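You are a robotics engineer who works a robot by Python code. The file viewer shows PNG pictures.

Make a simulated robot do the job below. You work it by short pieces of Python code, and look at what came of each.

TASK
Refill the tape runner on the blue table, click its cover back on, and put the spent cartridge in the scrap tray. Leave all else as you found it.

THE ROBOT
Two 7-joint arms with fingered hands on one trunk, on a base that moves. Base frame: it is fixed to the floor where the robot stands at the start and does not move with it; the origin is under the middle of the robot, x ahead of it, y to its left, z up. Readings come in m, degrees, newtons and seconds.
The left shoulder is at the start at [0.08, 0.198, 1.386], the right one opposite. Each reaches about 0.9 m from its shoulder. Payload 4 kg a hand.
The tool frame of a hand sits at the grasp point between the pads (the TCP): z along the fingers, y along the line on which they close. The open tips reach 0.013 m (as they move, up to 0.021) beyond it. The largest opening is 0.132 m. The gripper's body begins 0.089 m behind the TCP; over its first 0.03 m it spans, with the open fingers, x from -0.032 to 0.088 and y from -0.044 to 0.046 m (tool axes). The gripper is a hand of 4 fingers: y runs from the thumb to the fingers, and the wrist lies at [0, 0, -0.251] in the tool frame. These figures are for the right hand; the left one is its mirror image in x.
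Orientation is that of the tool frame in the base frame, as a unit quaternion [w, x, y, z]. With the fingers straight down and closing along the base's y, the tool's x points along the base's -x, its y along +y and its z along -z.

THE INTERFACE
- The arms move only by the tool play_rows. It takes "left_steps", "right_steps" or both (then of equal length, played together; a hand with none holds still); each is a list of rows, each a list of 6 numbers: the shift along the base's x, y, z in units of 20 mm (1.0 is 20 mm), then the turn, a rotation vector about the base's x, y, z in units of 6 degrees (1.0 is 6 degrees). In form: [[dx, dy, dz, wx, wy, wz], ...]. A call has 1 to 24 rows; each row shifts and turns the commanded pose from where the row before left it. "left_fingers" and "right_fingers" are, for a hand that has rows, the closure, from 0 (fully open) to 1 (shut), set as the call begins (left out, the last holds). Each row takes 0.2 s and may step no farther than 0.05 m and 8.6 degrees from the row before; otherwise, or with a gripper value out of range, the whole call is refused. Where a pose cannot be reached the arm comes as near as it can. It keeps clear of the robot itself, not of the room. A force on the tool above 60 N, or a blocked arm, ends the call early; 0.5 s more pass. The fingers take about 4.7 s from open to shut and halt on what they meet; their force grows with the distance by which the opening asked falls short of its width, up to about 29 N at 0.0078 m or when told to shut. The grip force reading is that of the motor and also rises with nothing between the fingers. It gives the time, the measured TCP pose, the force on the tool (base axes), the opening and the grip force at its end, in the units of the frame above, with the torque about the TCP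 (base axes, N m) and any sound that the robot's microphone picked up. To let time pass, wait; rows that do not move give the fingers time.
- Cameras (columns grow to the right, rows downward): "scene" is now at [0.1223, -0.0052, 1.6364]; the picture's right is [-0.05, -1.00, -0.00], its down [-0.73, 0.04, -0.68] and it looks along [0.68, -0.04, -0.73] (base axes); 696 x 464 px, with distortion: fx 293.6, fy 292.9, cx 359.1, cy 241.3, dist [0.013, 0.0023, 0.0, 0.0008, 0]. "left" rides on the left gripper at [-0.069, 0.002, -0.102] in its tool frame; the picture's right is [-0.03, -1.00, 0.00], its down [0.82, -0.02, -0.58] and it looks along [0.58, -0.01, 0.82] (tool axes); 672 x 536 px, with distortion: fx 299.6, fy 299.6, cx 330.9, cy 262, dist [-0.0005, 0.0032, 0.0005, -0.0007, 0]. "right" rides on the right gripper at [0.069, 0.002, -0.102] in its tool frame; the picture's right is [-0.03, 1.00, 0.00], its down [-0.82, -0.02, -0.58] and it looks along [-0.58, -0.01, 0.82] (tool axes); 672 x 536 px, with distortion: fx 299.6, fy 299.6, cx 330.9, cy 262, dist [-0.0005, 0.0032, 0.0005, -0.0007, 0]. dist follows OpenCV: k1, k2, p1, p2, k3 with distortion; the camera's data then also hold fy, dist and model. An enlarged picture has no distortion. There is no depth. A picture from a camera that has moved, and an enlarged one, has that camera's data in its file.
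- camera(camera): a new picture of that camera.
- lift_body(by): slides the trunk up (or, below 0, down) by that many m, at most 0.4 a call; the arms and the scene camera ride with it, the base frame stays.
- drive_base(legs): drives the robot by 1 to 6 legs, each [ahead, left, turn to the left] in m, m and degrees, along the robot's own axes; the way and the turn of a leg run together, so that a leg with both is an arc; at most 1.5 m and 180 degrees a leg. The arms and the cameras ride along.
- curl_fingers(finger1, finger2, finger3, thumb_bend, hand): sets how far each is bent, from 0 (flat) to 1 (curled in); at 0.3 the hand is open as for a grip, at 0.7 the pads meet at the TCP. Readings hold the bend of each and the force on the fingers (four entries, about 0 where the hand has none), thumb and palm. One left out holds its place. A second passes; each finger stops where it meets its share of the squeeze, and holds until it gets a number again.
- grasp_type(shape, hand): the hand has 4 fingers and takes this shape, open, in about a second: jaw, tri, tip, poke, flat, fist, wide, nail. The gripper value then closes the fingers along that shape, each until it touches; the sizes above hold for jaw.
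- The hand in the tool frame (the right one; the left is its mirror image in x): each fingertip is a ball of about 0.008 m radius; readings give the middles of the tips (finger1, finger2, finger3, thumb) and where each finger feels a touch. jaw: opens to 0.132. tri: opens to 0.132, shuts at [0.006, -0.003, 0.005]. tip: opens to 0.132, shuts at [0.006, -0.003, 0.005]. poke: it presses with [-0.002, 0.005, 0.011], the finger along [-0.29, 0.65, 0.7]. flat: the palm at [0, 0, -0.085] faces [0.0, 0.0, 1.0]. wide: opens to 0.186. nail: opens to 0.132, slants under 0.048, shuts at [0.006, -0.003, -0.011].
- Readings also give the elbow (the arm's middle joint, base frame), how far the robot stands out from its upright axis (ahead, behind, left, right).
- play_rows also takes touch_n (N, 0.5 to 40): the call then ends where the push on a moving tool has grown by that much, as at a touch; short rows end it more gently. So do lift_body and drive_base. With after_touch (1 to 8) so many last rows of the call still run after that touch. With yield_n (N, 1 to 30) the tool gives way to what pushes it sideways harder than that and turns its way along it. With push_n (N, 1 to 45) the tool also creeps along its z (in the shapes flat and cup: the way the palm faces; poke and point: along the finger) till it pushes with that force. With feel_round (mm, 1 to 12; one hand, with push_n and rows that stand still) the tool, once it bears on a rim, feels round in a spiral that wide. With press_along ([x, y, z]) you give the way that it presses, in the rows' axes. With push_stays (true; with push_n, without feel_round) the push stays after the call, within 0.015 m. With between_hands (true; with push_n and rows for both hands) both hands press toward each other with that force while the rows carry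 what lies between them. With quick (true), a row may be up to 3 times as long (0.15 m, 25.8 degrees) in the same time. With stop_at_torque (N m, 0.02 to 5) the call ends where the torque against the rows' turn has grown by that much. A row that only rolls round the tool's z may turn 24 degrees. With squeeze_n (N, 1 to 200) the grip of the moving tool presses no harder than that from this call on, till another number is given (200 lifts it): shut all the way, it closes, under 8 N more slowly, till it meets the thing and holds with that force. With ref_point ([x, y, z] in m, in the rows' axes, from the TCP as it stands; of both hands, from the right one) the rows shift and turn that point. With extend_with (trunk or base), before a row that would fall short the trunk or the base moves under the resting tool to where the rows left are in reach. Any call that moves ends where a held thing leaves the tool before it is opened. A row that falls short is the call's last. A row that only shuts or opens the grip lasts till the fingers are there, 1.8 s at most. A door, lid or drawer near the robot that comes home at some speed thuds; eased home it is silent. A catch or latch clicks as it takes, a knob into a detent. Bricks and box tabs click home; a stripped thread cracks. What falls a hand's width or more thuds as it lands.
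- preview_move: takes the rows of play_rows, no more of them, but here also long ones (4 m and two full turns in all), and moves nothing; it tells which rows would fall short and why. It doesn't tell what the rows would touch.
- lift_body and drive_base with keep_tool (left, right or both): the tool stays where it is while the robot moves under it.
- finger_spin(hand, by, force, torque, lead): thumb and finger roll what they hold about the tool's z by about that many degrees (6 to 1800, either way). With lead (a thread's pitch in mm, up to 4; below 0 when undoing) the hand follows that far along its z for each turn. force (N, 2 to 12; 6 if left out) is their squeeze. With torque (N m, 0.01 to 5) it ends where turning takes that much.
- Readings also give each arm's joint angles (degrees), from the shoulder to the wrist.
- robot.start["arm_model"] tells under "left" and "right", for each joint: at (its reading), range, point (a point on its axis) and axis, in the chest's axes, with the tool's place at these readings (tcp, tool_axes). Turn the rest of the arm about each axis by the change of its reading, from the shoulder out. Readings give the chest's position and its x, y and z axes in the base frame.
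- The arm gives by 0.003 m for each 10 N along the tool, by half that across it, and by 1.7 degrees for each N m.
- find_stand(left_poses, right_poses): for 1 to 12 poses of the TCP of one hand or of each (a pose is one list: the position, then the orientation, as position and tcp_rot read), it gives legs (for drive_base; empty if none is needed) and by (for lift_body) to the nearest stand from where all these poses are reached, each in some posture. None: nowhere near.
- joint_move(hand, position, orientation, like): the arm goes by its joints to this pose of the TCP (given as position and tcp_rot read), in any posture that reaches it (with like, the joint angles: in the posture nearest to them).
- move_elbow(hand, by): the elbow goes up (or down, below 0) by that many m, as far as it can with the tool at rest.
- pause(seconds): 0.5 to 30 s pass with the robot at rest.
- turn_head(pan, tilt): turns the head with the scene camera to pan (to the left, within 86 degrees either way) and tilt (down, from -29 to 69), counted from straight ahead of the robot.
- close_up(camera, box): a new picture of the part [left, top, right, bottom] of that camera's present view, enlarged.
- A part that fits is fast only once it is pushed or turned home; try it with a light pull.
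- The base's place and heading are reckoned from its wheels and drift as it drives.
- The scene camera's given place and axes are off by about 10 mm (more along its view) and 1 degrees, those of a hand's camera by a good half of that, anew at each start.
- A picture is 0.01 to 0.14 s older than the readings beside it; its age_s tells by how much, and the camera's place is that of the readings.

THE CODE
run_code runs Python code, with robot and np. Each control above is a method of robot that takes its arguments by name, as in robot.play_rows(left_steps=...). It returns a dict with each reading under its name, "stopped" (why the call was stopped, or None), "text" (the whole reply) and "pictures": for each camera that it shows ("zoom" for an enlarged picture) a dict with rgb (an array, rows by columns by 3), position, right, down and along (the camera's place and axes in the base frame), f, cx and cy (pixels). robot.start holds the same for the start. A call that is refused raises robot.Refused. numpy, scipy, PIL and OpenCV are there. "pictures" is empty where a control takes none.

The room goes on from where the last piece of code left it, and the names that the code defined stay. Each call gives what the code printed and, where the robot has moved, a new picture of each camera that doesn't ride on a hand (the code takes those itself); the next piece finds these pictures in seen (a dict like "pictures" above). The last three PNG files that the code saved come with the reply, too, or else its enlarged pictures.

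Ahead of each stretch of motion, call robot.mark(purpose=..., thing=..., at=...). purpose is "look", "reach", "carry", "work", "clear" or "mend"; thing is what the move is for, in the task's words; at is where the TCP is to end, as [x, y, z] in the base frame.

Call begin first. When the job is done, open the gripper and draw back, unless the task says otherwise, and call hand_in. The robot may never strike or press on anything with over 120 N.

Request:
begin()

```text
The code runs in /workdir/runs/start0.
t: 0.0
left_position: [0.4486, 0.0913, 0.9163]
left_tcp_rot: [0.0, 0.0, 1.0, -0.001]
left_contact_force: [0.5, 0.1, 0.5]
left_torque: [-0.01, 0.0, 0.0]
left_finger_gap: 0.1318
left_grasp_force: 0.0
left_shape: jaw
left_bend: [0.3, 0.3, 0.3, 0.3]
left_finger forces: [0.1, 0.0, 0.0, 0.1, 0.0, 0.0]
left_fingertips: [[-0.0184, 0.0736, 0.0053], [0.0175, 0.0733, 0.0052], [0.0177, -0.0737, 0.0052], [-0.0175, -0.0745, 0.0054]]
left_joint angles: [-15.9, 2.8, 14.2, 98.6, 113.8, 155.2, -140.3]
left_elbow: [0.1686, 0.1687, 1.0694]
right_position: [0.3401, -0.1868, 1.0427]
right_tcp_rot: [0.0, 0.0, 1.0, 0.0]
right_contact_force: [-0.4, 0.0, -0.2]
right_torque: [0.01, 0.0, -0.01]
right_finger_gap: 0.1315
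right_grasp_force: 0.1
right_shape: jaw
right_bend: [0.3, 0.3, 0.3, 0.3]
right_finger forces: [0.1, 0.0, 0.0, 0.0, 0.0, 0.1]
right_fingertips: [[0.0179, 0.074, 0.0054], [-0.0176, 0.0739, 0.0051], [-0.0189, -0.0741, 0.0043], [0.0192, -0.0737, 0.0043]]
right_joint angles: [-2.4, -61.7, 94.3, 85.2, 106.9, 162.7, 19.4]
right_elbow: [0.0513, -0.1974, 1.1824]
trunk travel left (down, up): [-0.795, 0.045]
robot x, y, heading: [0.0012, 0.0033, -0.4]
stands out: [0.544, 0.275, 0.281, 0.275]
chest position: [0.0014, -0.0015, 1.3851]
chest axes: [[1.0, 0.0, -0.0013], [0.0, 1.0, 0.0003], [0.0013, -0.0003, 1.0]]
head pan, tilt: [-3.0, 46.7]
at 0 s; pictures: scene
```

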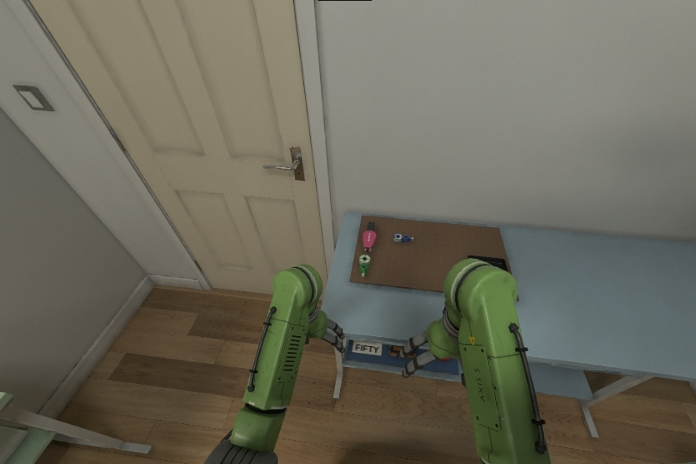

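```python
import numpy as np
from PIL import Image
print(robot.start.keys())
r=robot.close_up(camera="scene", box=[335,200,455,290])
p=r['pictures']['zoom']; print({k:v for k,v in p.items() if k!='rgb'}, p['rgb'].shape)
Image.fromarray(p['rgb']).save('z1.png')
r=robot.close_up(camera="scene", box=[420,210,540,300])
Image.fromarray(r['pictures']['zoom']['rgb']).save('z2.png')
r=robot.close_up(camera="scene", box=[340,215,400,285])
Image.fromarray(r['pictures']['zoom']['rgb']).save('z3.png')
print(r['text'])
print(robot.start['arm_model'])
```

```text
dict_keys(['stopped', 'text', 't', 'left_position', 'left_tcp_rot', 'left_contact_force', 'left_torque', 'left_finger_gap', 'left_grasp_force', 'left_shape', 'left_bend', 'left_finger forces', 'left_fingertips', 'left_joint angles', 'left_elbow', 'right_position', 'right_tcp_rot', 'right_contact_force', 'right_torque', 'right_finger_gap', 'right_grasp_force', 'right_shape', 'right_bend', 'right_finger forces', 'right_fingertips', 'right_joint angles', 'right_elbow', 'trunk travel left (down, up)', 'robot x, y, heading', 'stands out', 'chest position', 'chest axes', 'head pan, tilt', 'pictures', 'arm_model'])
{'position': array([ 0.1223, -0.0052,  1.6364]), 'right': array([-5.240e-02, -9.986e-01, -2.000e-04]), 'down': array([-0.7281,  0.0384, -0.6844]), 'along': array([ 0.6835, -0.0358, -0.7291]), 'f': 1495.9, 'cx': 165.7, 'cy': 210.9, 'age_s': 0.106} (460, 696, 3)
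6.55 times; it has an f, cx and cy of its own
{'left': {'at': [-15.93, 2.84, 14.15, 98.61, 113.78, 155.25, -140.31], 'range': [[-107.0, 107.0], [-66.0, 124.0], [-26.0, 95.0], [2.0, 147.0], [-164.0, 164.0], [-164.0, 164.0], [-172.0, 172.0]], 'point': [[0.0781, 0.1979, 0.1002], [0.0782, 0.1979, 0.0002], [0.0864, 0.1956, -0.1675], [0.1669, 0.1726, -0.3175], [0.2666, 0.1442, -0.3077], [0.4464, 0.0928, -0.2178], [0.4465, 0.0927, -0.2878]], 'axis': [[-0.0013, 0.0003, 1.0], [-0.2744, -0.9616, -0.0001], [-0.2744, -0.9616, -0.0001], [-0.2744, -0.9616, -0.0001], [-0.8666, 0.2474, -0.4333], [-0.6679, 0.5536, 0.4975], [-0.0024, 0.002, 1.0]], 'slides': [False, False, False, False, False, False, False], 'tcp': [0.447, 0.0923, -0.4691], 'tool_axes': [[-1.0, -0.0006, -0.0024], [-0.0006, 1.0, -0.002], [0.0024, -0.002, -1.0]]}, 'right': {'at': [-2.44, -61.7, 94.3, 85.17, 106.94, 162.68, 19.38], 'range': [[-107.0, 107.0], [-66.0, 124.0], [-26.0, 95.0], [2.0, 147.0], [-164.0, 164.0], [-164.0, 164.0], [-172.0, 172.0]], 'point': [[0.0781, -0.1971, 0.1003], [0.0782, -0.1972, 0.0003], [-0.0694, -0.2035, -0.0795], [0.0514, -0.1984, -0.2014], [0.1545, -0.194, -0.1877], [0.3378, -0.1861, -0.0908], [0.3379, -0.1861, -0.1608]], 'axis': [[0.0013, -0.0003, -1.0], [0.0426, -0.9991, 0.0003], [0.0426, -0.9991, 0.0003], [0.0426, -0.9991, 0.0003], [0.8834, 0.0378, 0.4671], [0.8177, 0.2872, -0.4989], [0.0016, -0.0002, -1.0]], 'slides': [False, False, False, False, False, False, False], 'tcp': [0.3382, -0.1862, -0.3421], 'tool_axes': [[-1.0, 0.0, -0.0016], [0.0, 1.0, -0.0002], [0.0016, -0.0002, -1.0]]}}
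at 0 s; pictures: z1.png, z2.png, z3.png
```

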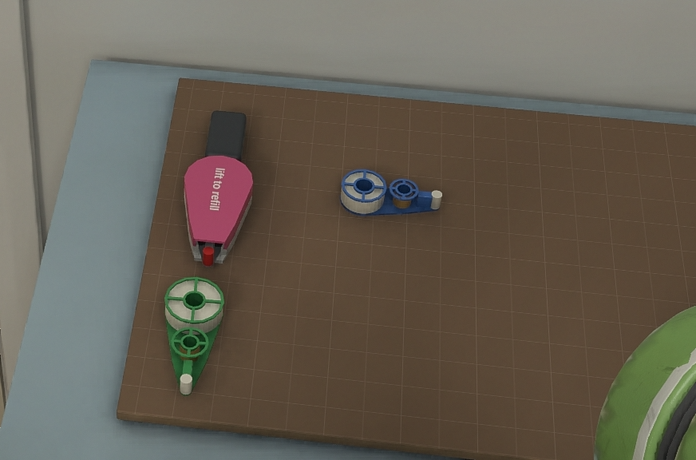

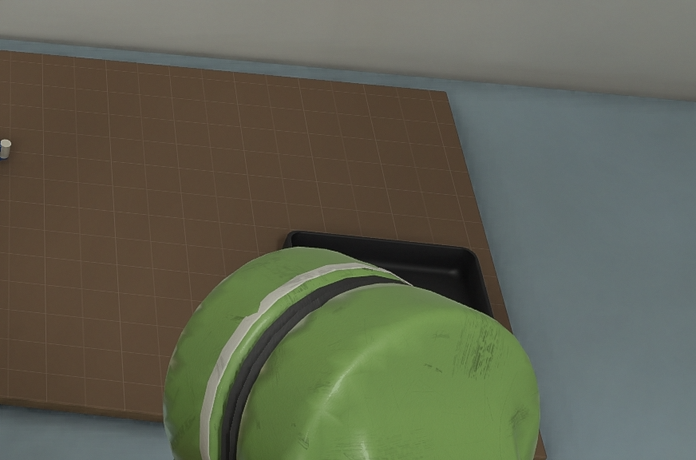

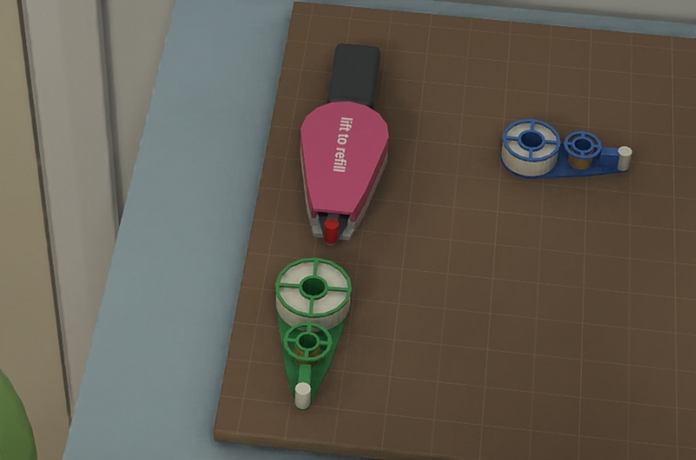

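```python
def cam(c,name=None):
    r=robot.camera(camera=c); p=r['pictures'][c]
    if name: Image.fromarray(p['rgb']).save(name)
    return p
def zoom(c,box,name=None):
    r=robot.close_up(camera=c,box=box); p=r['pictures']['zoom']
    if name: Image.fromarray(p['rgb']).save(name)
    return p
def info(p): print({k:(np.round(v,4) if k!='rgb' and not isinstance(v,str) else None) for k,v in p.items() if k!='rgb'}, p['rgb'].shape)
pL0=cam('left','l0.png'); info(pL0)
pR0=cam('right','r0.png'); info(pR0)
zs=zoom('scene',[350,218,390,258],'z4.png'); info(zs)
```

```text
{'position': array([0.5182, 0.0936, 1.0178]), 'right': array([ 0.0277, -0.9997,  0.0017]), 'down': array([-0.8157, -0.0217,  0.578 ]), 'along': array([-0.5778, -0.0174, -0.816 ]), 'f': np.float64(299.6), 'cx': np.float64(330.9), 'cy': np.float64(262.0), 'fy': np.float64(299.6), 'dist': array([-0.0005,  0.0032,  0.0005, -0.0007,  0.    ]), 'model': None, 'age_s': np.float64(0.097)} (536, 672, 3)
{'position': array([ 0.2715, -0.1858,  1.1445]), 'right': array([0.024 , 0.9997, 0.    ]), 'down': array([ 0.8174, -0.0196,  0.5757]), 'along': array([ 0.5755, -0.0138, -0.8177]), 'f': np.float64(299.6), 'cx': np.float64(330.9), 'cy': np.float64(262.0), 'fy': np.float64(299.6), 'dist': array([-0.0005,  0.0032,  0.0005, -0.0007,  0.    ]), 'model': None, 'age_s': np.float64(0.096)} (536, 672, 3)
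{'position': array([ 0.1223, -0.0052,  1.6364]), 'right': array([-5.240e-02, -9.986e-01, -2.000e-04]), 'down': array([-0.7281,  0.0384, -0.6844]), 'along': array([ 0.6835, -0.0358, -0.7291]), 'f': np.float64(3367.5), 'cx': np.float64(223.0), 'cy': np.float64(267.9), 'age_s': np.float64(0.106)} (460, 696, 3)
at 0 s; pictures: l0.png, r0.png, z4.png
```

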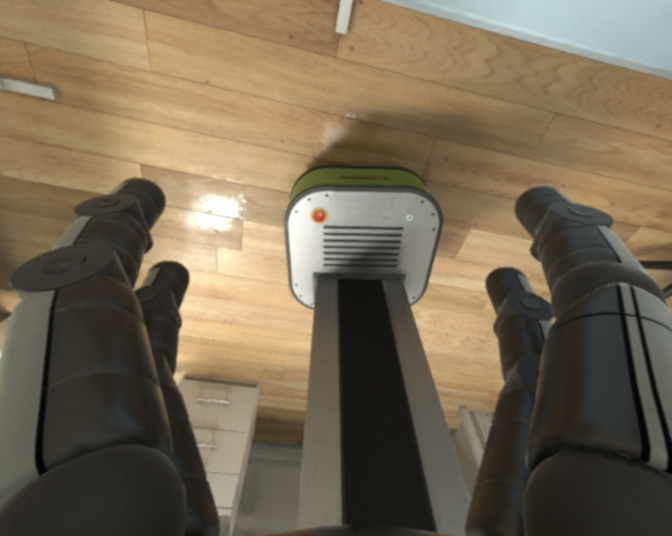

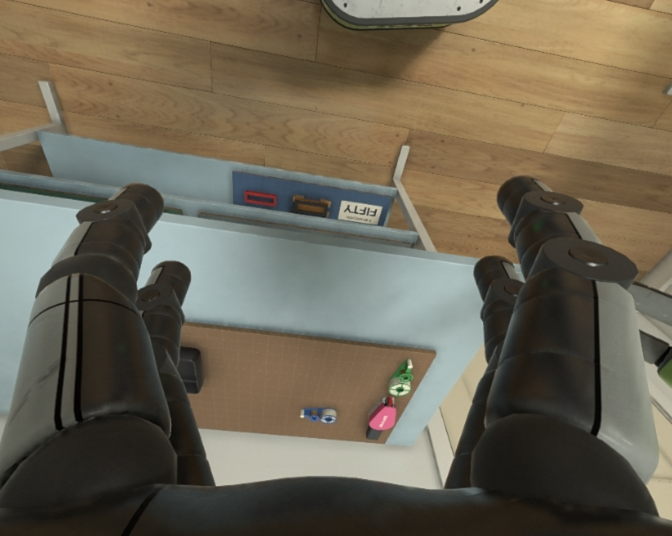

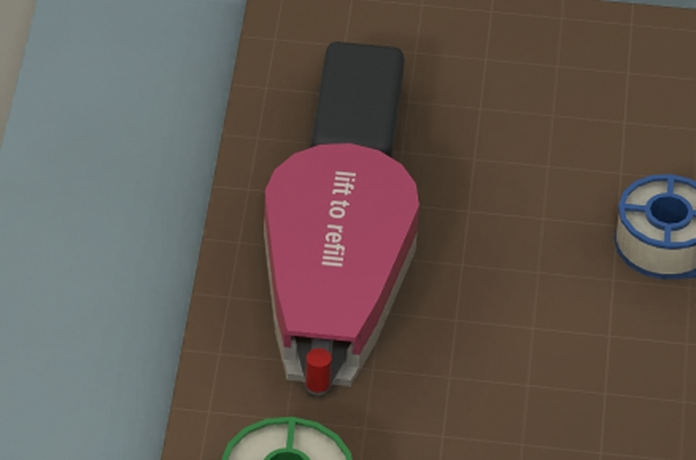

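```python
zr=zoom('right',[290,340,440,455],'zr.png'); info(zr)
zs2=zoom('scene',[340,210,430,290],'zs2.png'); info(zs2)
zr2=zoom('right',[350,350,430,445],'zr2.png'); info(zr2)
```

```text
{'position': array([ 0.2715, -0.1858,  1.1445]), 'right': array([0.024 , 0.9997, 0.    ]), 'down': array([ 0.8174, -0.0196,  0.5757]), 'along': array([ 0.5755, -0.0138, -0.8177]), 'f': np.float64(1342.2), 'cx': np.float64(183.0), 'cy': np.float64(-337.8), 'age_s': np.float64(0.096)} (538, 672, 3)
{'position': array([ 0.1223, -0.0052,  1.6364]), 'right': array([-5.240e-02, -9.986e-01, -2.000e-04]), 'down': array([-0.7281,  0.0384, -0.6844]), 'along': array([ 0.6835, -0.0358, -0.7291]), 'f': np.float64(1683.7), 'cx': np.float64(199.8), 'cy': np.float64(179.7), 'age_s': np.float64(0.106)} (460, 696, 3)
{'position': array([ 0.2715, -0.1858,  1.1445]), 'right': array([0.024 , 0.9997, 0.    ]), 'down': array([ 0.8174, -0.0196,  0.5757]), 'along': array([ 0.5755, -0.0138, -0.8177]), 'f': np.float64(1698.5), 'cx': np.float64(0.6), 'cy': np.float64(-498.7), 'age_s': np.float64(0.096)} (538, 672, 3)
at 0 s; pictures: zr.png, zs2.png, zr2.png
```

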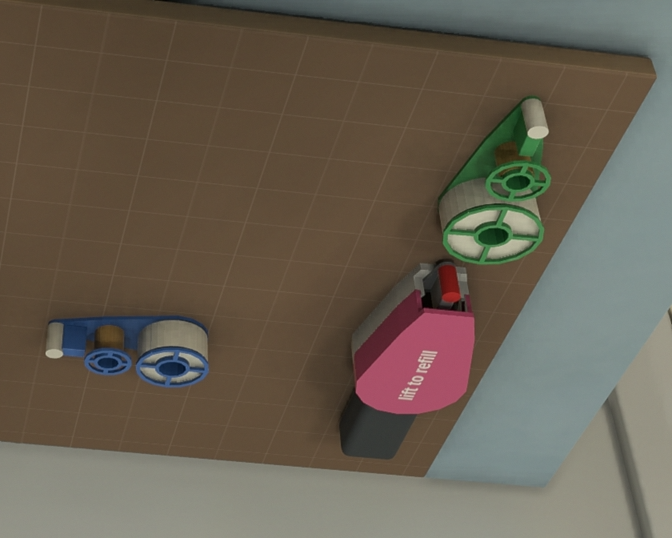

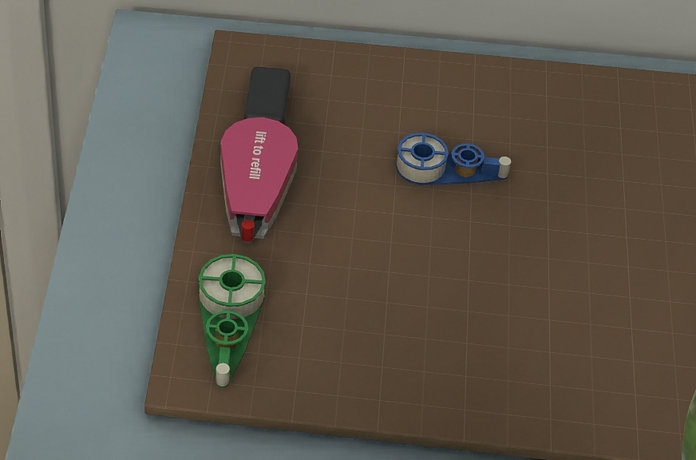

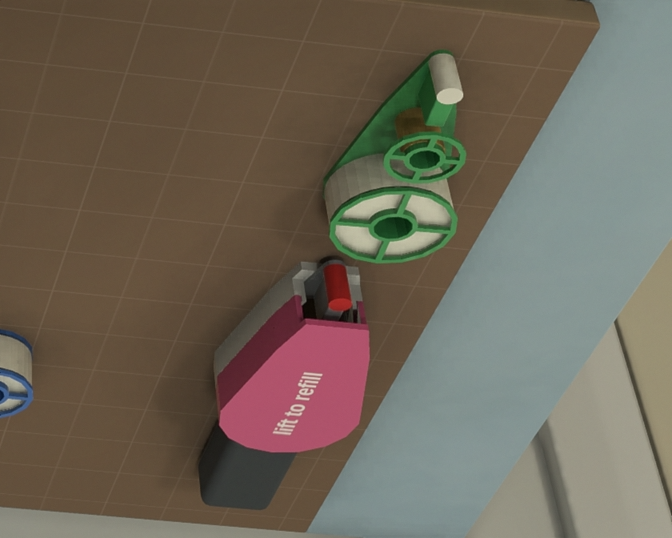

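```python
import cv2
def ray(p,uv):
    u,v=uv
    if 'dist' in p and p.get('dist') is not None:
        K=np.array([[p['f'],0,p['cx']],[0,p.get('fy',p['f']),p['cy']],[0,0,1]])
        x,y=cv2.undistortPoints(np.array([[[u,v]]],float),K,np.array(p['dist'],float))[0,0]
    else:
        x=(u-p['cx'])/p['f']; y=(v-p['cy'])/p['f']
    d=np.array(p['along'])+x*np.array(p['right'])+y*np.array(p['down'])
    return np.array(p['position'],float), d/np.linalg.norm(d)
def tri(*obs):
    A=np.zeros((3,3));b=np.zeros(3);rs=[]
    for p,uv in obs:
        o,d=ray(p,uv); M=np.eye(3)-np.outer(d,d); A+=M;b+=M@o; rs.append((o,M))
    X=np.linalg.solve(A,b)
    return X, max(np.linalg.norm(M@(X-o)) for o,M in rs)
def onz(p,uv,z):
    o,d=ray(p,uv); return o+d*(z-o[2])/d[2]
def proj(p,X):
    X=np.array(X,float)-p['position']
    c=np.array([X@p['right'],X@p['down'],X@p['along']])
    return np.array([p['cx']+p['f']*c[0]/c[2],p['cy']+p.get('fy',p['f'])*c[1]/c[2]])
np.set_printoptions(precision=4,suppress=True)
F={'mat near-left top':((146,408),(656,73)),
'mat far-left':((215,31),(426,476)),
'table far-left':((117,11),(546,487)),
'green big hub':((232,279),(493,235)),
'green small hub':((227,327),(518,182)),
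'green tip top':((222.5,370),(538,131)),
'blue big':((423,150),(172,368)),
'blue small':((467,155),(108,362)),
'blue tip':((505,161),(53,353)),
'red tip top':((247.5,226),(451,298)),
'cover front L':((229,214),(474,313)),
'cover front R':((265,216),(423,309)),
'tail far L':((252,68),(394,458)),
'tail far R':((290,70),(343,456)),
}
for k,(a,b) in F.items():
    X,e=tri((zs2,a),(zr,b)); print(k,X,round(e,4))
```

```text
mat near-left top [ 0.7229 -0.0047  0.7962] 0.0013
mat far-left [ 1.0612 -0.0687  0.7986] 0.0034
table far-left [1.0998 0.0041 0.7882] 0.0034
green big hub [ 0.8087 -0.0633  0.8126] 0.0021
green small hub [ 0.7698 -0.0575  0.813 ] 0.002
green tip top [ 0.7387 -0.0527  0.8108] 0.002
blue big [ 0.9166 -0.2031  0.8123] 0.0038
blue small [ 0.9103 -0.2329  0.8122] 0.0043
blue tip [ 0.9048 -0.2585  0.8106] 0.0045
red tip top [ 0.8507 -0.0772  0.8162] 0.0033
cover front L [ 0.861  -0.0659  0.8174] 0.0035
cover front R [ 0.8579 -0.0892  0.8171] 0.0033
tail far L [ 1.0016 -0.0919  0.8156] 0.0038
tail far R [ 0.9964 -0.1185  0.8169] 0.0036
at 0 s; pictures: none, as the robot has not moved
```

```python
ps=cam('scene'); info(ps)
za=zoom('scene',[300,190,696,464],'za.png'); info(za)
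for k,uv,z in [('table front-left',(318,330),0.787),('table front right',(696,378),0.787),('front mid',(420,345),0.787),('foot L',(337,398),0.0),('foot R',(594,437),0.0),('shelf L',(343,365),0.3),('tray far L',(469,255),0.82),('tray far R',(504,258),0.82),('mat far R',(499,227),0.797),('mat near R',(518,300),0.797)]:
    print(k,onz(ps,uv,z))
for k,uv,z in [('edge',(470,267),0.787),('edge',(200,220),0.787),('edge',(0,190),0.787),('foot',(406,146),0.0),('foot',(44,82),0.0),('base front',(410,29),0.2),('tray',(200,350),0.82),('tray',(197,393),0.82)]:
    print(k,onz(pR0,uv,z))
```

```text
{'position': array([ 0.1223, -0.0052,  1.6364]), 'right': array([-0.0524, -0.9986, -0.0002]), 'down': array([-0.7281,  0.0384, -0.6844]), 'along': array([ 0.6835, -0.0358, -0.7291]), 'f': np.float64(293.6), 'cx': np.float64(359.1), 'cy': np.float64(241.3), 'fy': np.float64(292.9), 'dist': array([0.013 , 0.0023, 0.    , 0.0008, 0.    ]), 'model': None, 'age_s': np.float64(0.106)} (464, 696, 3)
{'position': array([ 0.1223, -0.0052,  1.6364]), 'right': array([-0.0524, -0.9986, -0.0002]), 'down': array([-0.7281,  0.0384, -0.6844]), 'along': array([ 0.6835, -0.0358, -0.7291]), 'f': np.float64(495.0), 'cx': np.float64(120.1), 'cy': np.float64(86.6), 'age_s': np.float64(0.106)} (460, 696, 3)
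table front-left [0.5493 0.0996 0.787 ]
table front right [ 0.3619 -0.9311  0.787 ]
front mid [ 0.4859 -0.2053  0.787 ]
foot L [0.5702 0.0842 0.    ]
foot R [ 0.3502 -1.1089  0.    ]
shelf L [0.6209 0.041  0.3   ]
tray far L [ 0.798  -0.4415  0.82  ]
tray far R [ 0.7775 -0.5624  0.82  ]
mat far R [ 0.9595 -0.6222  0.797 ]
mat near R [ 0.617  -0.5535  0.797 ]
edge [0.537  0.0135 0.787 ]
edge [ 0.4507 -0.3639  0.787 ]
edge [ 0.4037 -0.5996  0.787 ]
foot [0.5626 0.0833 0.    ]
foot [ 0.3341 -1.1249  0.    ]
base front [0.2311 0.0126 0.2   ]
tray [ 0.674  -0.4137  0.82  ]
tray [ 0.7995 -0.4541  0.82  ]
at 0 s; pictures: za.png
```

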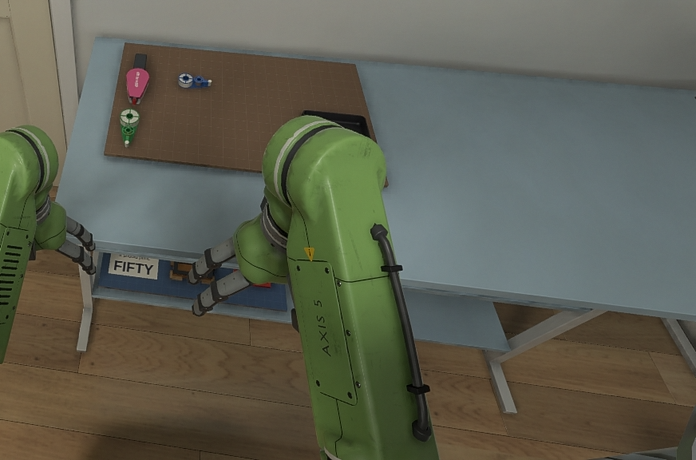

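```python
from scipy.spatial.transform import Rotation as Rot
def q_of(R): 
    x,y,z,w=Rot.from_matrix(R).as_quat(); return [float(w),float(x),float(y),float(z)]
def R_of(q): return Rot.from_quat([q[1],q[2],q[3],q[0]]).as_matrix()
def Rz(a): return Rot.from_euler('z',a,degrees=True).as_matrix()
def Rx(a): return Rot.from_euler('x',a,degrees=True).as_matrix()
def Ry(a): return Rot.from_euler('y',a,degrees=True).as_matrix()
D0=np.diag([-1.,1,-1])
def pose(p,R): return [float(a) for a in p]+q_of(R)
RR=Rz(-10.7)@D0
rp=[pose(p,RR) for p in [(0.92,-0.089,0.82),(0.92,-0.089,0.90),(0.80,-0.06,0.81),(0.73,-0.49,0.86),(0.82,-0.2,0.81)]]
print(robot.find_stand(right_poses=rp)['text'])
for roll in (0,90,180,-90):
    RL=Rz(-10.7)@Rx(-45)@Rz(roll)@D0
    print(roll,RL[:,2],-RL[:,0],robot.find_stand(right_poses=rp,left_poses=[pose((0.975,-0.10,0.825),RL),pose((0.975,-0.08,0.87),RL)])['text'])
a=zoom('scene',[320,325,440,405],'a.png'); b=zoom('right',[310,130,450,250],'b.png')
```

```text
legs: [[0.3, -0.075, 0.0], [0.0, 0.0, 15.0]]
by: -0.2
0 [-0.1313 -0.6948 -0.7071] [ 0.9826 -0.1857 -0.    ] legs: None
by: None
90 [-0.1313 -0.6948 -0.7071] [ 0.1313  0.6948 -0.7071] legs: None
by: None
180 [-0.1313 -0.6948 -0.7071] [-0.9826  0.1857 -0.    ] legs: None
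by: None
-90 [-0.1313 -0.6948 -0.7071] [-0.1313 -0.6948  0.7071] legs: None
by: None
at 0 s; pictures: scene, a.png, b.png
```

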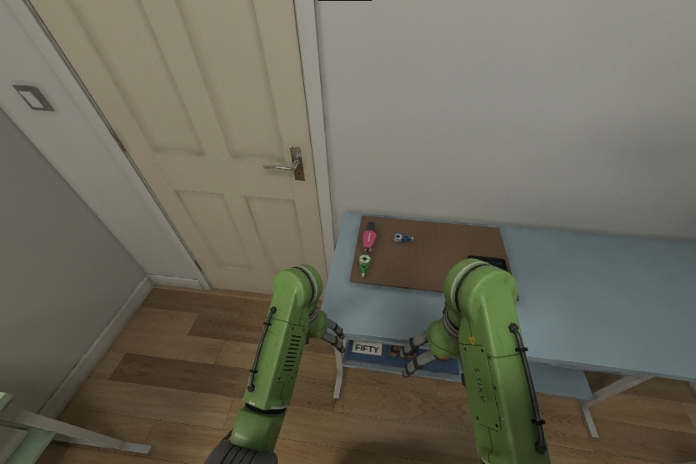

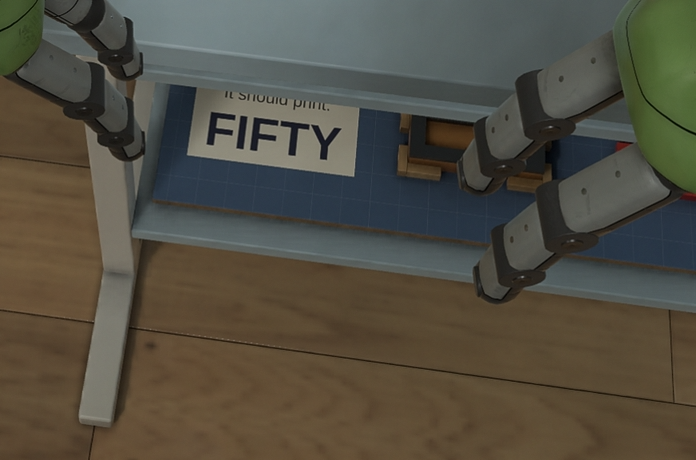

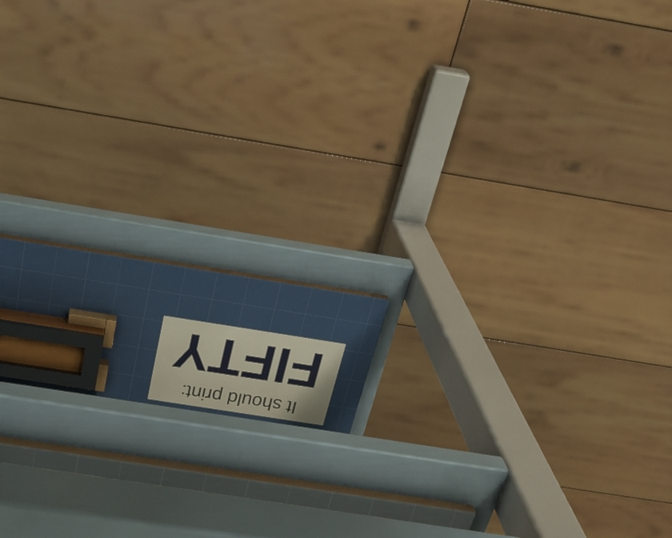

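```python
print('shelf corner',tri((a,(133,234)),(b,(413,262))))
print('foot tip',tri((a,(96,420)),(b,(450,72))))
print('leg root',tri((a,(117,273)),(b,(410,221))))
n=np.array([np.cos(np.radians(-10.5)),np.sin(np.radians(-10.5)),0])
AM=robot.start['arm_model']
def fk(h,q,full=False):
    m=AM[h]; P=np.array(m['point']);A=np.array(m['axis']);A=A/np.linalg.norm(A,axis=1)[:,None]
    R=np.eye(3);t=np.zeros(3);pts=[];axs=[]
    for i in range(7):
        pts.append(R@P[i]+t);axs.append(R@A[i])
        Ri=cv2.Rodrigues(A[i]*np.radians(q[i]-m['at'][i]))[0]
        t=t+R@(P[i]-Ri@P[i]);R=R@Ri
    p=R@np.array(m['tcp'])+t; Rt=R@np.array(m['tool_axes']).T
    return (p,Rt,np.array(pts),np.array(axs)) if full else (p,Rt)
def ik(h,p,R,q0,it=150):
    rg=np.array(AM[h]['range']);q=np.array(q0,float)
    for i in range(it):
        pp,Rt,pts,axs=fk(h,q,True)
        e=np.r_[p-pp,0.25*cv2.Rodrigues(R@Rt.T)[0].ravel()]
        if np.linalg.norm(e)<3e-4:break
        J=np.vstack([np.cross(axs,pp-pts).T,0.25*axs.T])
        for k in range(3):
            dq=np.degrees(J.T@np.linalg.solve(J@J.T+2e-4*np.eye(6),e))
            bad=((q<=rg[:,0]+1e-6)&(dq<0))|((q>=rg[:,1]-1e-6)&(dq>0))
            if not bad.any():break
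            J[:,bad]=0
        m=np.abs(dq).max()
        if m>8:dq*=8/m
        q=np.clip(q+dq,rg[:,0],rg[:,1])
    return q,np.linalg.norm(e)
q0L=robot.start['left_joint angles'];q0R=robot.start['right_joint angles']
# reach of vertical right hand straight ahead, vs chest height
for cz in (1.385,1.3,1.25,1.2,1.15,1.1):
    out=[]
    for x in (0.5,0.55,0.6,0.65,0.7):
        q,e=ik('right',np.array([x,-0.05,0.82-cz]),D0,q0R); out.append(round(e,3))
    print(cz,out,np.round(ik('right',np.array([0.58,-0.05,0.82-cz]),D0,q0R)[0]))
```

```text
shelf corner (array([0.6984, 0.0509, 0.076 ]), np.float64(0.003316787391976082))
foot tip (array([ 0.5749,  0.0895, -0.0315]), np.float64(0.004092515698904791))
leg root (array([ 0.7068,  0.0708, -0.0437]), np.float64(0.003370387718608234))
1.385 [np.float64(0.0), np.float64(0.0), np.float64(0.0), np.float64(0.017), np.float64(0.051)] [-16.  30.  11.  43. 149. 101.  75.]
1.3 [np.float64(0.0), np.float64(0.0), np.float64(0.0), np.float64(0.0), np.float64(0.024)] [-16.  24.  24.  51. 138. 122.  64.]
1.25 [np.float64(0.0), np.float64(0.0), np.float64(0.0), np.float64(0.0), np.float64(0.013)] [-16.  22.  32.  52. 131. 134.  57.]
1.2 [np.float64(0.0), np.float64(0.0), np.float64(0.0), np.float64(0.0), np.float64(0.004)] [-16.  21.  40.  50. 123. 144.  49.]
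1.15 [np.float64(0.0), np.float64(0.0), np.float64(0.0), np.float64(0.0), np.float64(0.0)] [-16.  21.  50.  43. 115. 154.  41.]
1.1 [np.float64(0.0), np.float64(0.0), np.float64(0.0), np.float64(0.0), np.float64(0.0)] [-16.  22.  62.  32. 110. 160.  36.]
at 0 s; pictures: none, as the robot has not moved
```

```python
c=zoom('left',[270,150,460,320],'a.png'); d=zoom('right',[310,0,510,100],'b.png')
for z in (0.15,0.2,0.25,0.3):
    print(z,[onz(pL0,uv,z)[:2] for uv in [(365,185),(284,225),(442,225),(298,197),(430,197)]],[onz(pR0,uv,z)[:2] for uv in [(410,25),(335,10),(485,8)]])
print(onz(a,(133,234),0.11),onz(b,(413,262),0.11), onz(a,(96,420),0.02),onz(b,(450,72),0.02))
print([onz(b,(509,462),z) for z in (0.35,0.4,0.45)])
```

```text
0.15 [array([ 0.1899, -0.0195]), array([0.0476, 0.2322]), array([ 0.0616, -0.2839]), array([0.146, 0.183]), array([ 0.1572, -0.2234])] [array([0.2207, 0.0221]), array([ 0.1862, -0.1729]), array([0.1916, 0.2081])]
0.2 [array([ 0.2088, -0.013 ]), array([0.0747, 0.2242]), array([ 0.0879, -0.2621]), array([0.1675, 0.1779]), array([ 0.178 , -0.2051])] [array([0.2233, 0.0116]), array([ 0.1905, -0.1736]), array([0.1957, 0.1883])]
0.25 [array([ 0.2277, -0.0065]), array([0.1018, 0.2162]), array([ 0.1142, -0.2404]), array([0.1889, 0.1727]), array([ 0.1988, -0.1868])] [array([0.2258, 0.0012]), array([ 0.1947, -0.1742]), array([0.1997, 0.1685])]
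0.3 [array([0.2466, 0.    ]), array([0.1289, 0.2082]), array([ 0.1405, -0.2186]), array([0.2104, 0.1676]), array([ 0.2196, -0.1686])] [array([ 0.2284, -0.0093]), array([ 0.199 , -0.1749]), array([0.2037, 0.1487])]
[0.6892 0.0493 0.11  ] [0.6813 0.0435 0.11  ] [0.565 0.087 0.02 ] [0.5576 0.0767 0.02  ]
[array([0.7298, 0.0701, 0.35  ]), array([0.7009, 0.054 , 0.4   ]), array([0.6721, 0.0379, 0.45  ])]
at 0 s; pictures: a.png, b.png
```

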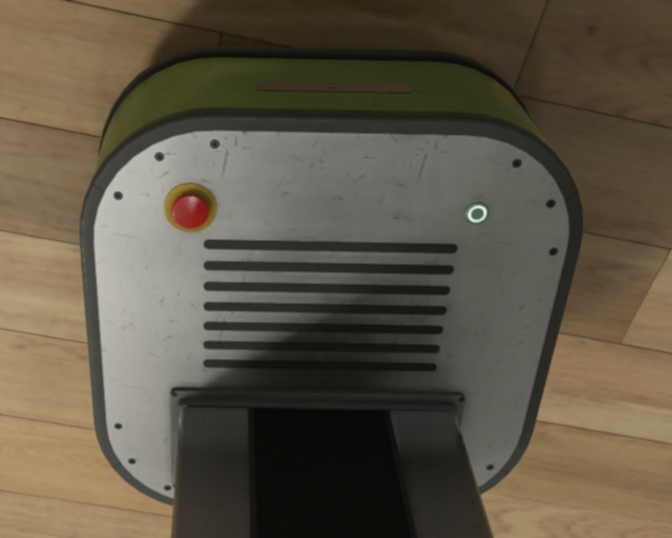

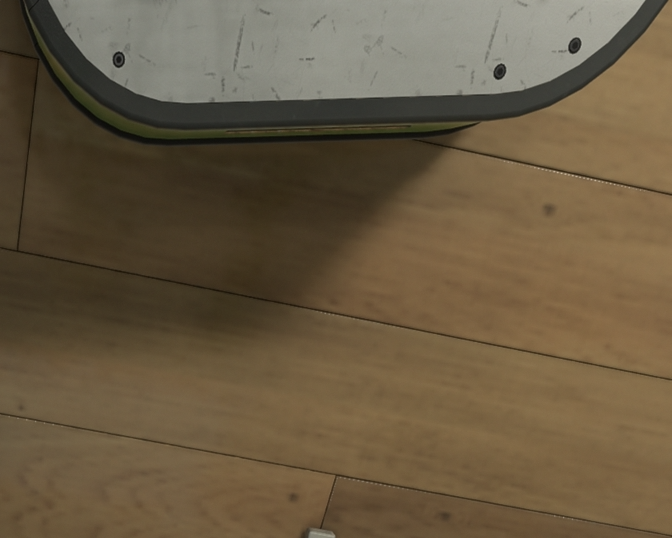

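```python
def slerpR(R0,R1,s): return Rot.from_rotvec(Rot.from_matrix(R1@R0.T).as_rotvec()*s).as_matrix()@R0
def sim(h,q,wps,chest,N=12):
    p,R=fk(h,q);p=p+chest
    for nm,p1,R1 in wps:
        em=0
        for s in np.linspace(0,1,N+1)[1:]:
            q,e=ik(h,p+(np.array(p1)-p)*s-chest,slerpR(R,R1,s),q);em=max(em,e)
        p,R=np.array(p1,float),R1
        print('  ',h,nm,np.round(q),round(em,4))
    return q
for cz in (1.25,1.22):
    ch=np.array([0.326,-0.138,cz]);print(cz)
    RL=Rz(169.3)@D0
    sim('left',q0L,[('keep',(0.774,-0.046,0.916),D0),('above',(0.915,-0.088,0.89),RL),('cover',(0.915,-0.088,0.82),RL),('up',(0.915,-0.088,0.88),RL),('park',(0.87,0.14,0.88),RL)],ch)
    for yaw in (0,15,25):
        RP=Rz(-10.7-yaw)@Rx(50)@Rz(-90)@D0
        tip=np.array([0.975,-0.10,0.824]); pP=tip-RP@np.array([-0.018,-0.038,0.008])
        sim('right',q0R,[('pre',pP+[0,0,0.06],RP),('press',pP,RP),('above',(0.905,-0.086,0.89),RR),('cart',(0.905,-0.086,0.815),RR),('tray',(0.73,-0.49,0.88),RR),('green',(0.79,-0.06,0.815),RR)][:6 if yaw==15 else 2],ch)
print(RP)
```

```text
1.25
   left keep [ -16.  -24.   88.   54.  106.  164. -148.] 0.0002
   left above [-16.  33.  18.  66. 108. 162.  23.] 0.0003
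   left cover [-16.  36.   3.  70. 126. 140.  41.] 0.0002
   left up [-16.  34.  14.  69. 110. 159.  26.] 0.0003
   left park [ 10.   9.  47.  62. 107. 163.  -4.] 0.0001
   right pre [-10.  48.  -7.  77. 164. 127. 167.] 0.0931
   right press [-12.  45.  -7.  75. 164. 120. 169.] 0.1113
   right pre [ -8.  45.  -8.  84. 164. 126. 172.] 0.0947
   right press [ -9.  42.  -8.  81. 164. 120. 172.] 0.1139
   right above [-26.  50.  -7.  73. 114. 155.  61.] 0.0903
   right cart [-26.  49. -12.  68. 132. 132.  79.] 0.0002
   right tray [ 25. -28.  78.  68. 107. 162.   3.] 0.0002
   right green [-36.  16.  22.  75. 119. 149.  75.] 0.0001
   right pre [ -6.  47. -16.  90. 164. 127. 172.] 0.112
   right press [ -7.  44. -16.  87. 164. 122. 172.] 0.1294
1.22
   left keep [ -16.  -25.   95.   49.  106.  164. -148.] 0.0081
   left above [-16.  28.  35.  54. 106. 164.  21.] 0.0014
   left cover [-16.  31.  16.  65. 121. 147.  36.] 0.0002
   left up [-16.  29.  31.  57. 107. 162.  23.] 0.0002
   left park [ 10.   6.  61.  50. 107. 162.  -3.] 0.0
   right pre [ -9.  51.  -9.  78. 164. 130. 166.] 0.0846
   right press [-11.  47.  -9.  77. 164. 124. 168.] 0.1021
   right pre [ -8.  51. -15.  88. 164. 129. 172.] 0.086
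   right press [ -9.  47. -15.  86. 164. 123. 172.] 0.1041
   right above [-26.  44.  10.  64. 106. 164.  53.] 0.0806
   right cart [-26.  45.  -3.  67. 126. 140.  73.] 0.0003
   right tray [ 25. -32.  91.  58. 108. 161.   3.] 0.0001
   right green [-36.  12.  35.  68. 114. 155.  70.] 0.0001
   right pre [ -6.  49. -16.  92. 164. 130. 172.] 0.1044
   right press [ -6.  46. -16.  89. 164. 124. 172.] 0.1203
[[ 0.3751  0.8121  0.447 ]
 [ 0.522  -0.5835  0.6221]
 [ 0.766   0.     -0.6428]]
at 0 s; pictures: none, as the robot has not moved
```

```python
def sim2(h,q,wps,chest,hd,N=12):
    B=Rz(hd)
    return sim(h,q,[(nm,B.T@(np.array(p)-chest),B.T@R) for nm,p,R in wps],np.zeros(3),N)
for cz in (1.25,1.21,1.17):
  for hd in (-6.5,):
    ch=np.array([0.326,-0.138,cz]);print(cz,hd)
    for tilt in (12,16):
        RL=Rz(-10.7+4)@Rx(-tilt)@D0
        tip=np.array([0.974,-0.10,0.824]); pP=tip-RL@np.array([0.018,-0.101,-0.013])
        sim2('left',q0L,[('pre',pP+[0,0,0.04],RL),('press',pP,RL)],ch,hd)
    sim2('right',q0R,[('above',(0.91,-0.087,0.88),RR),('cart',(0.91,-0.087,0.815),RR),('rest',(0.78,-0.2,0.81),RR),('tray',(0.73,-0.49,0.86),RR),('green',(0.79,-0.06,0.815),RR),('green up',(0.79,-0.06,0.86),RR)],ch,hd)
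print(pP,RL)
```

```text
1.25 -6.5
   left pre [   6.   50.   -3.   53.  147.  127. -139.] 0.0001
   left press [   6.   52.   -6.   48.  153.  116. -134.] 0.0001
   left pre [   7.   51.   -4.   52.  152.  125. -139.] 0.0001
   left press [   7.   53.   -8.   46.  158.  114. -135.] 0.0001
   right above [-32.  45.  18.  43. 131. 134.  77.] 0.0003
   right cart [-32.  47.   8.  42. 140. 119.  86.] 0.0001
   right rest [-26.  -1.  40.  75. 118. 150.  59.] 0.0
   right tray [ 16. -21.  70.  67. 112. 157.  10.] 0.0
   right green [-41.  20.  22.  68. 124. 143.  79.] 0.0
   right green up [-41.  18.  32.  65. 114. 155.  69.] 0.0001
1.21 -6.5
   left pre [   6.   50.    1.   56.  140.  138. -145.] 0.0001
   left press [   6.   50.   -3.   54.  147.  127. -139.] 0.0001
   left pre [   7.   50.   -1.   55.  146.  135. -144.] 0.0001
   left press [   7.   51.   -4.   52.  152.  125. -139.] 0.0001
   right above [-32.  45.  24.  41. 125. 141.  72.] 0.0002
   right cart [-32.  45.  14.  43. 134. 128.  81.] 0.0001
   right rest [-26.  -5.  53.  68. 111. 158.  52.] 0.0
   right tray [ 16. -26.  86.  57. 110. 159.   8.] 0.0
   right green [-41.  18.  32.  65. 115. 153.  71.] 0.0001
   right green up [-41.  16.  46.  57. 106. 163.  62.] 0.0001
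1.17 -6.5
   left pre [   6.   50.    4.   57.  132.  148. -152.] 0.0001
   left press [   6.   50.   -0.   57.  140.  138. -145.] 0.0001
   left pre [   7.   51.    3.   57.  139.  146. -150.] 0.0001
   left press [   7.   51.   -1.   56.  146.  135. -144.] 0.0001
   right above [-32.  46.  30.  37. 120. 148.  66.] 0.0047
   right cart [-32.  44.  20.  42. 129. 136.  75.] 0.0001
   right rest [-26.  -9.  69.  58. 106. 163.  47.] 0.0
   right tray [ 16. -27.  95.  51. 106. 164.   3.] 0.0062
   right green [-41.  14.  48.  54. 111. 158.  67.] 0.0062
   right green up [-41.  13.  62.  43. 106. 164.  61.] 0.0001
[ 1.0028 -0.0092  0.7837] [[-0.9932  0.1122 -0.0322]
 [ 0.1167  0.9547 -0.2738]
 [ 0.     -0.2756 -0.9613]]
at 0 s; pictures: none, as the robot has not moved
```

```python
def show(r,hs=('left','right'),extra=()):
    print('t',r.get('t'),'stopped:',r.get('stopped'))
    for h in hs:
        if h+'_position' in r:
            R=R_of(r[h+'_tcp_rot']); e=Rot.from_matrix(R@D0.T).as_euler('ZYX',degrees=True)
            print(h,'p',r[h+'_position'],'ypr',np.round(e,2),'F',r[h+'_contact_force'],'T',r[h+'_torque'],'gap',r[h+'_finger_gap'],'gf',r[h+'_grasp_force'],'ff',r[h+'_finger forces'])
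            print('   tips',r[h+'_fingertips'],'q',r[h+'_joint angles'])
    known=set(robot.start.keys())
    for k in r:
        if k not in known or k in extra: print(k,':',r[k])
robot.mark(purpose='reach',thing='tape runner',at=[0.78,-0.10,0.916])
r=robot.drive_base(legs=[[0.332,-0.120,-6.0]]); last=r
print(r['text'])
```

```text
t: 3.0
left_position: [0.7818, -0.0964, 0.9144]
left_tcp_rot: [-0.002, 0.051, 0.999, 0.0]
left_contact_force: [-0.7, -0.3, 0.4]
left_torque: [0.04, -0.01, -0.01]
left_finger_gap: 0.1318
left_grasp_force: 0.0
left_shape: jaw
left_bend: [0.3, 0.3, 0.3, 0.3]
left_finger forces: [0.0, 0.0, 0.1, 0.0, 0.0, 0.1]
left_fingertips: [[-0.0184, 0.0736, 0.0053], [0.0175, 0.0733, 0.0052], [0.0177, -0.0737, 0.0052], [-0.0175, -0.0745, 0.0054]]
left_joint angles: [-15.9, 2.9, 14.1, 98.5, 113.8, 155.3, -140.3]
left_elbow: [0.5093, 0.0114, 1.069]
right_position: [0.6452, -0.3614, 1.0422]
right_tcp_rot: [-0.001, 0.053, 0.999, 0.001]
right_contact_force: [-0.5, -1.2, -0.2]
right_torque: [0.03, -0.01, 0.03]
right_finger_gap: 0.1315
right_grasp_force: 0.0
right_shape: jaw
right_bend: [0.3, 0.3, 0.3, 0.3]
right_finger forces: [0.1, 0.0, 0.0, 0.0, 0.0, 0.0]
right_fingertips: [[0.0179, 0.074, 0.0054], [-0.0176, 0.0739, 0.0051], [-0.0189, -0.0741, 0.0043], [0.0192, -0.0737, 0.0043]]
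right_joint angles: [-2.5, -61.6, 94.4, 84.9, 106.9, 162.7, 19.3]
right_elbow: [0.3584, -0.345, 1.183]
trunk travel left (down, up): [-0.795, 0.045]
robot x, y, heading: [0.324, -0.1391, -6.1]
stands out: [0.546, 0.275, 0.281, 0.275]
chest position: [0.3269, -0.1423, 1.3857]
chest axes: [[0.9946, -0.1042, -0.0026], [0.1042, 0.9946, 0.0007], [0.0025, -0.001, 1.0]]
head pan, tilt: [-3.0, 46.7]
at 3 s; pictures: scene
```

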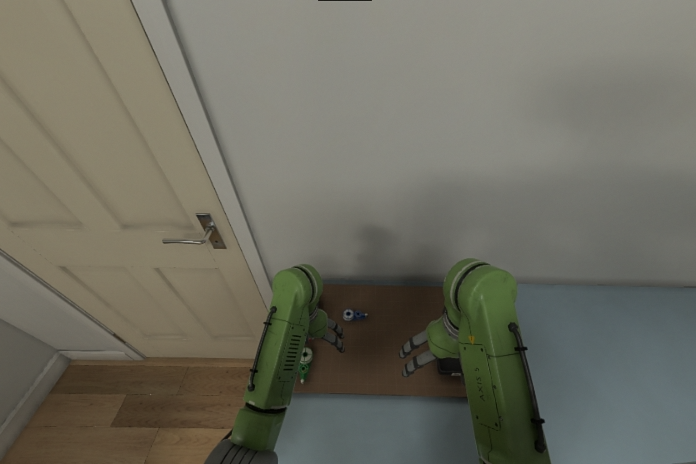

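```python
pL1=cam('left','l.png'); pR1=cam('right','r.png'); s1=zoom('scene',[285,275,405,395],'s.png')
```

```text
at 3 s; pictures: l.png, r.png, s.png
```

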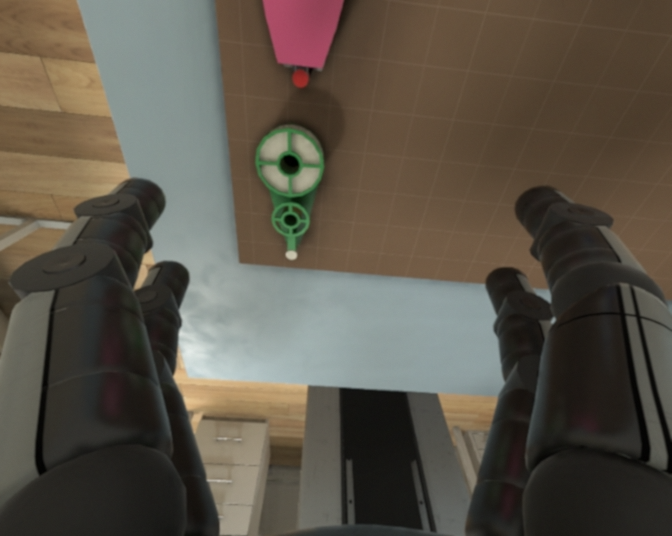

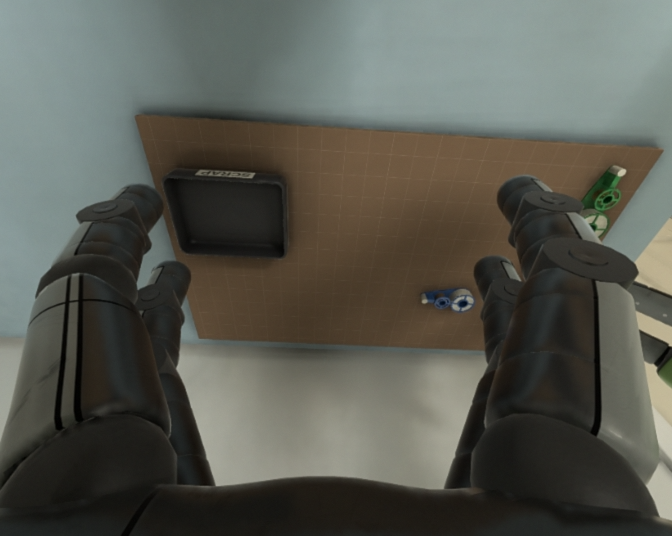

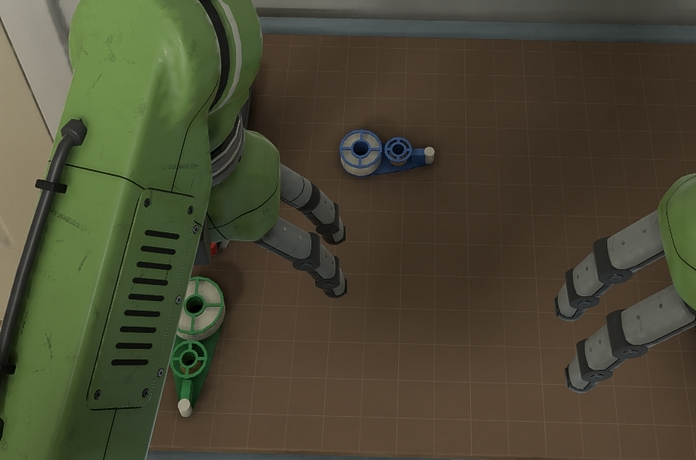

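```python
l1=zoom('left',[200,0,400,280],'l.png'); r1=zoom('right',[400,130,672,360],'r.png'); r1b=zoom('right',[120,100,320,350],'s.png')
```

```text
at 3 s; pictures: l.png, r.png, s.png
```

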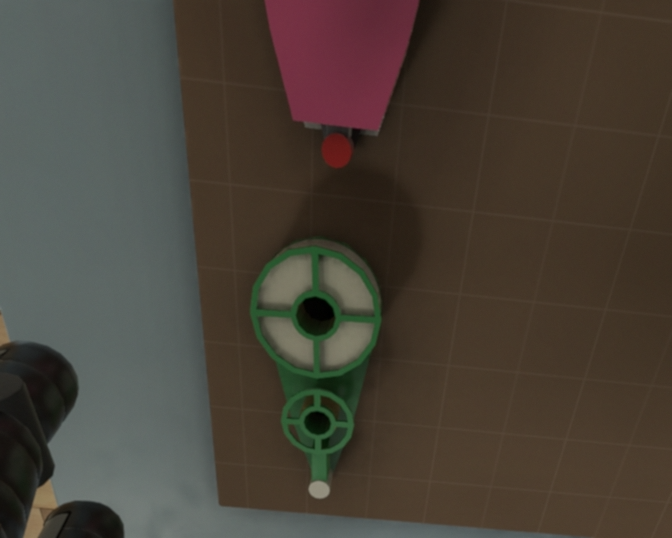

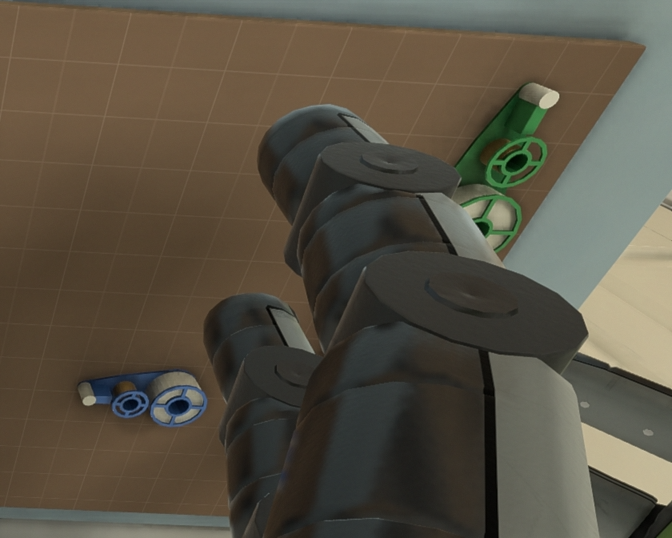

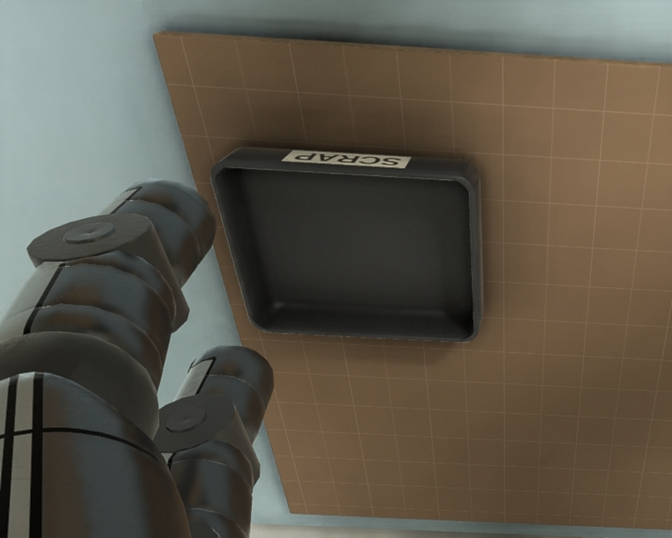

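```python
G={'gtip':[(l1,(319,489)),(r1,(549,99)),(s1,(184,405))],
'gsmall':[(l1,(317,422)),(r1,(516,162)),(s1,(189,358))],
'gbig':[(l1,(316,314)),(s1,(195,304))],
'matNL':[(l1,(219,506)),(r1,(645,46))],
'bbig':[(r1,(179,406)),(s1,(360,149))],
'btip':[(r1,(89,401)),(s1,(430,152))]}
for k,v in G.items():
    print(k,tri(*v),tri(*v[:2]))
for k,uv,z in [('red',(337,151),0.816),('cfL',(292,120),0.818),('cfR',(381,129),0.818),('cL',(265,0),0.818),('cR',(420,0),0.818),('gL',(251,312),.812),('gR',(381,319),.812),('sL',(281,420),.812),('sR',(353,424),.812)]:
    print(k,onz(l1,uv,z))
for uv in [(211,168),(474,180),(475,341),(255,331)]: print('tray',onz(r1b,uv,0.82))
print('table left edge',onz(pL1,(78,0),0.787),onz(pL1,(126,165),0.787),onz(pL1,(185,377),0.787))
print('table far edge',onz(s1,(280,17),0.787),onz(s1,(680,25),0.787))
```

```text
gtip (array([ 0.7243, -0.0568,  0.8246]), np.float64(0.004948861126903736)) (array([ 0.7228, -0.0598,  0.8248]), np.float64(0.002010736374148007))
gsmall (array([ 0.7546, -0.061 ,  0.826 ]), np.float64(0.004785676840359795)) (array([ 0.7531, -0.0638,  0.8261]), np.float64(0.0021988449746842354))
gbig (array([ 0.7941, -0.0669,  0.8269]), np.float64(0.00466755816753495)) (array([ 0.7941, -0.0669,  0.8269]), np.float64(0.00466755816753495))
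matNL (array([ 0.7085, -0.0121,  0.8104]), np.float64(0.001209838962441074)) (array([ 0.7085, -0.0121,  0.8104]), np.float64(0.001209838962441074))
bbig (array([ 0.9075, -0.1974,  0.8137]), np.float64(0.000572012590221653)) (array([ 0.9075, -0.1974,  0.8137]), np.float64(0.000572012590221653))
btip (array([ 0.8976, -0.2537,  0.8112]), np.float64(0.00104155641698767)) (array([ 0.8976, -0.2537,  0.8112]), np.float64(0.00104155641698767))
red [ 0.8379 -0.0838  0.816 ]
cfL [ 0.8465 -0.0722  0.818 ]
cfR [ 0.8423 -0.0973  0.818 ]
cL [ 0.8727 -0.0699  0.818 ]
cR [ 0.8695 -0.1101  0.818 ]
gL [ 0.7921 -0.0467  0.812 ]
gR [ 0.786  -0.0919  0.812 ]
sL [ 0.7496 -0.049   0.812 ]
sR [ 0.7455 -0.077   0.812 ]
tray [ 0.6661 -0.5541  0.82  ]
tray [ 0.6897 -0.4214  0.82  ]
tray [ 0.7893 -0.4428  0.82  ]
tray [ 0.7651 -0.573   0.82  ]
table left edge [0.8841 0.0407 0.787 ] [0.791  0.0586 0.787 ] [0.523  0.1118 0.787 ]
table far edge [ 1.0673 -0.1433  0.787 ] [ 1.0012 -0.5038  0.787 ]
at 3 s; pictures: none, as the robot has not moved
```

```python
st1=last
robot.mark(purpose='reach',thing='tape runner',at=[0.645,-0.361,0.897])
r=robot.lift_body(by=-0.145,keep_tool='left'); last=r; show(r,extra=('chest position',))
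st2=r
pL2=cam('left','l.png'); pR2=cam('right','r.png')
```

```text
t 5.2 stopped: None
left p [0.7814, -0.0965, 0.9162] ypr [-5.85  0.11 -0.12] F [0.7, 0.1, -1.2] T [0.01, 0.0, 0.02] gap 0.1318 gf 0.1 ff [0.0, 0.0, 0.0, 0.0, 0.0, 0.0]
   tips [[-0.0184, 0.0736, 0.0053], [0.0175, 0.0733, 0.0052], [0.0177, -0.0737, 0.0052], [-0.0175, -0.0745, 0.0054]] q [-16.0, 2.9, 16.0, 99.2, 106.0, 163.8, -148.1]
right p [0.6442, -0.3617, 1.0127] ypr [-6.07  0.    0.  ] F [0.0, 0.9, 0.0] T [0.02, -0.05, -0.04] gap 0.1315 gf 0.1 ff [0.0, 0.0, 0.0, 0.0, 0.0, 0.0]
   tips [[0.0179, 0.074, 0.0054], [-0.0176, 0.0739, 0.0051], [-0.0189, -0.0741, 0.0043], [0.0192, -0.0737, 0.0043]] q [-2.4, -57.7, 87.8, 87.6, 107.1, 162.6, 19.4]
right hand out of reach, approached as far as the arm can : row 1
chest position : [0.3259, -0.1409, 1.3708]
at 5 s; pictures: scene, l.png, r.png
```

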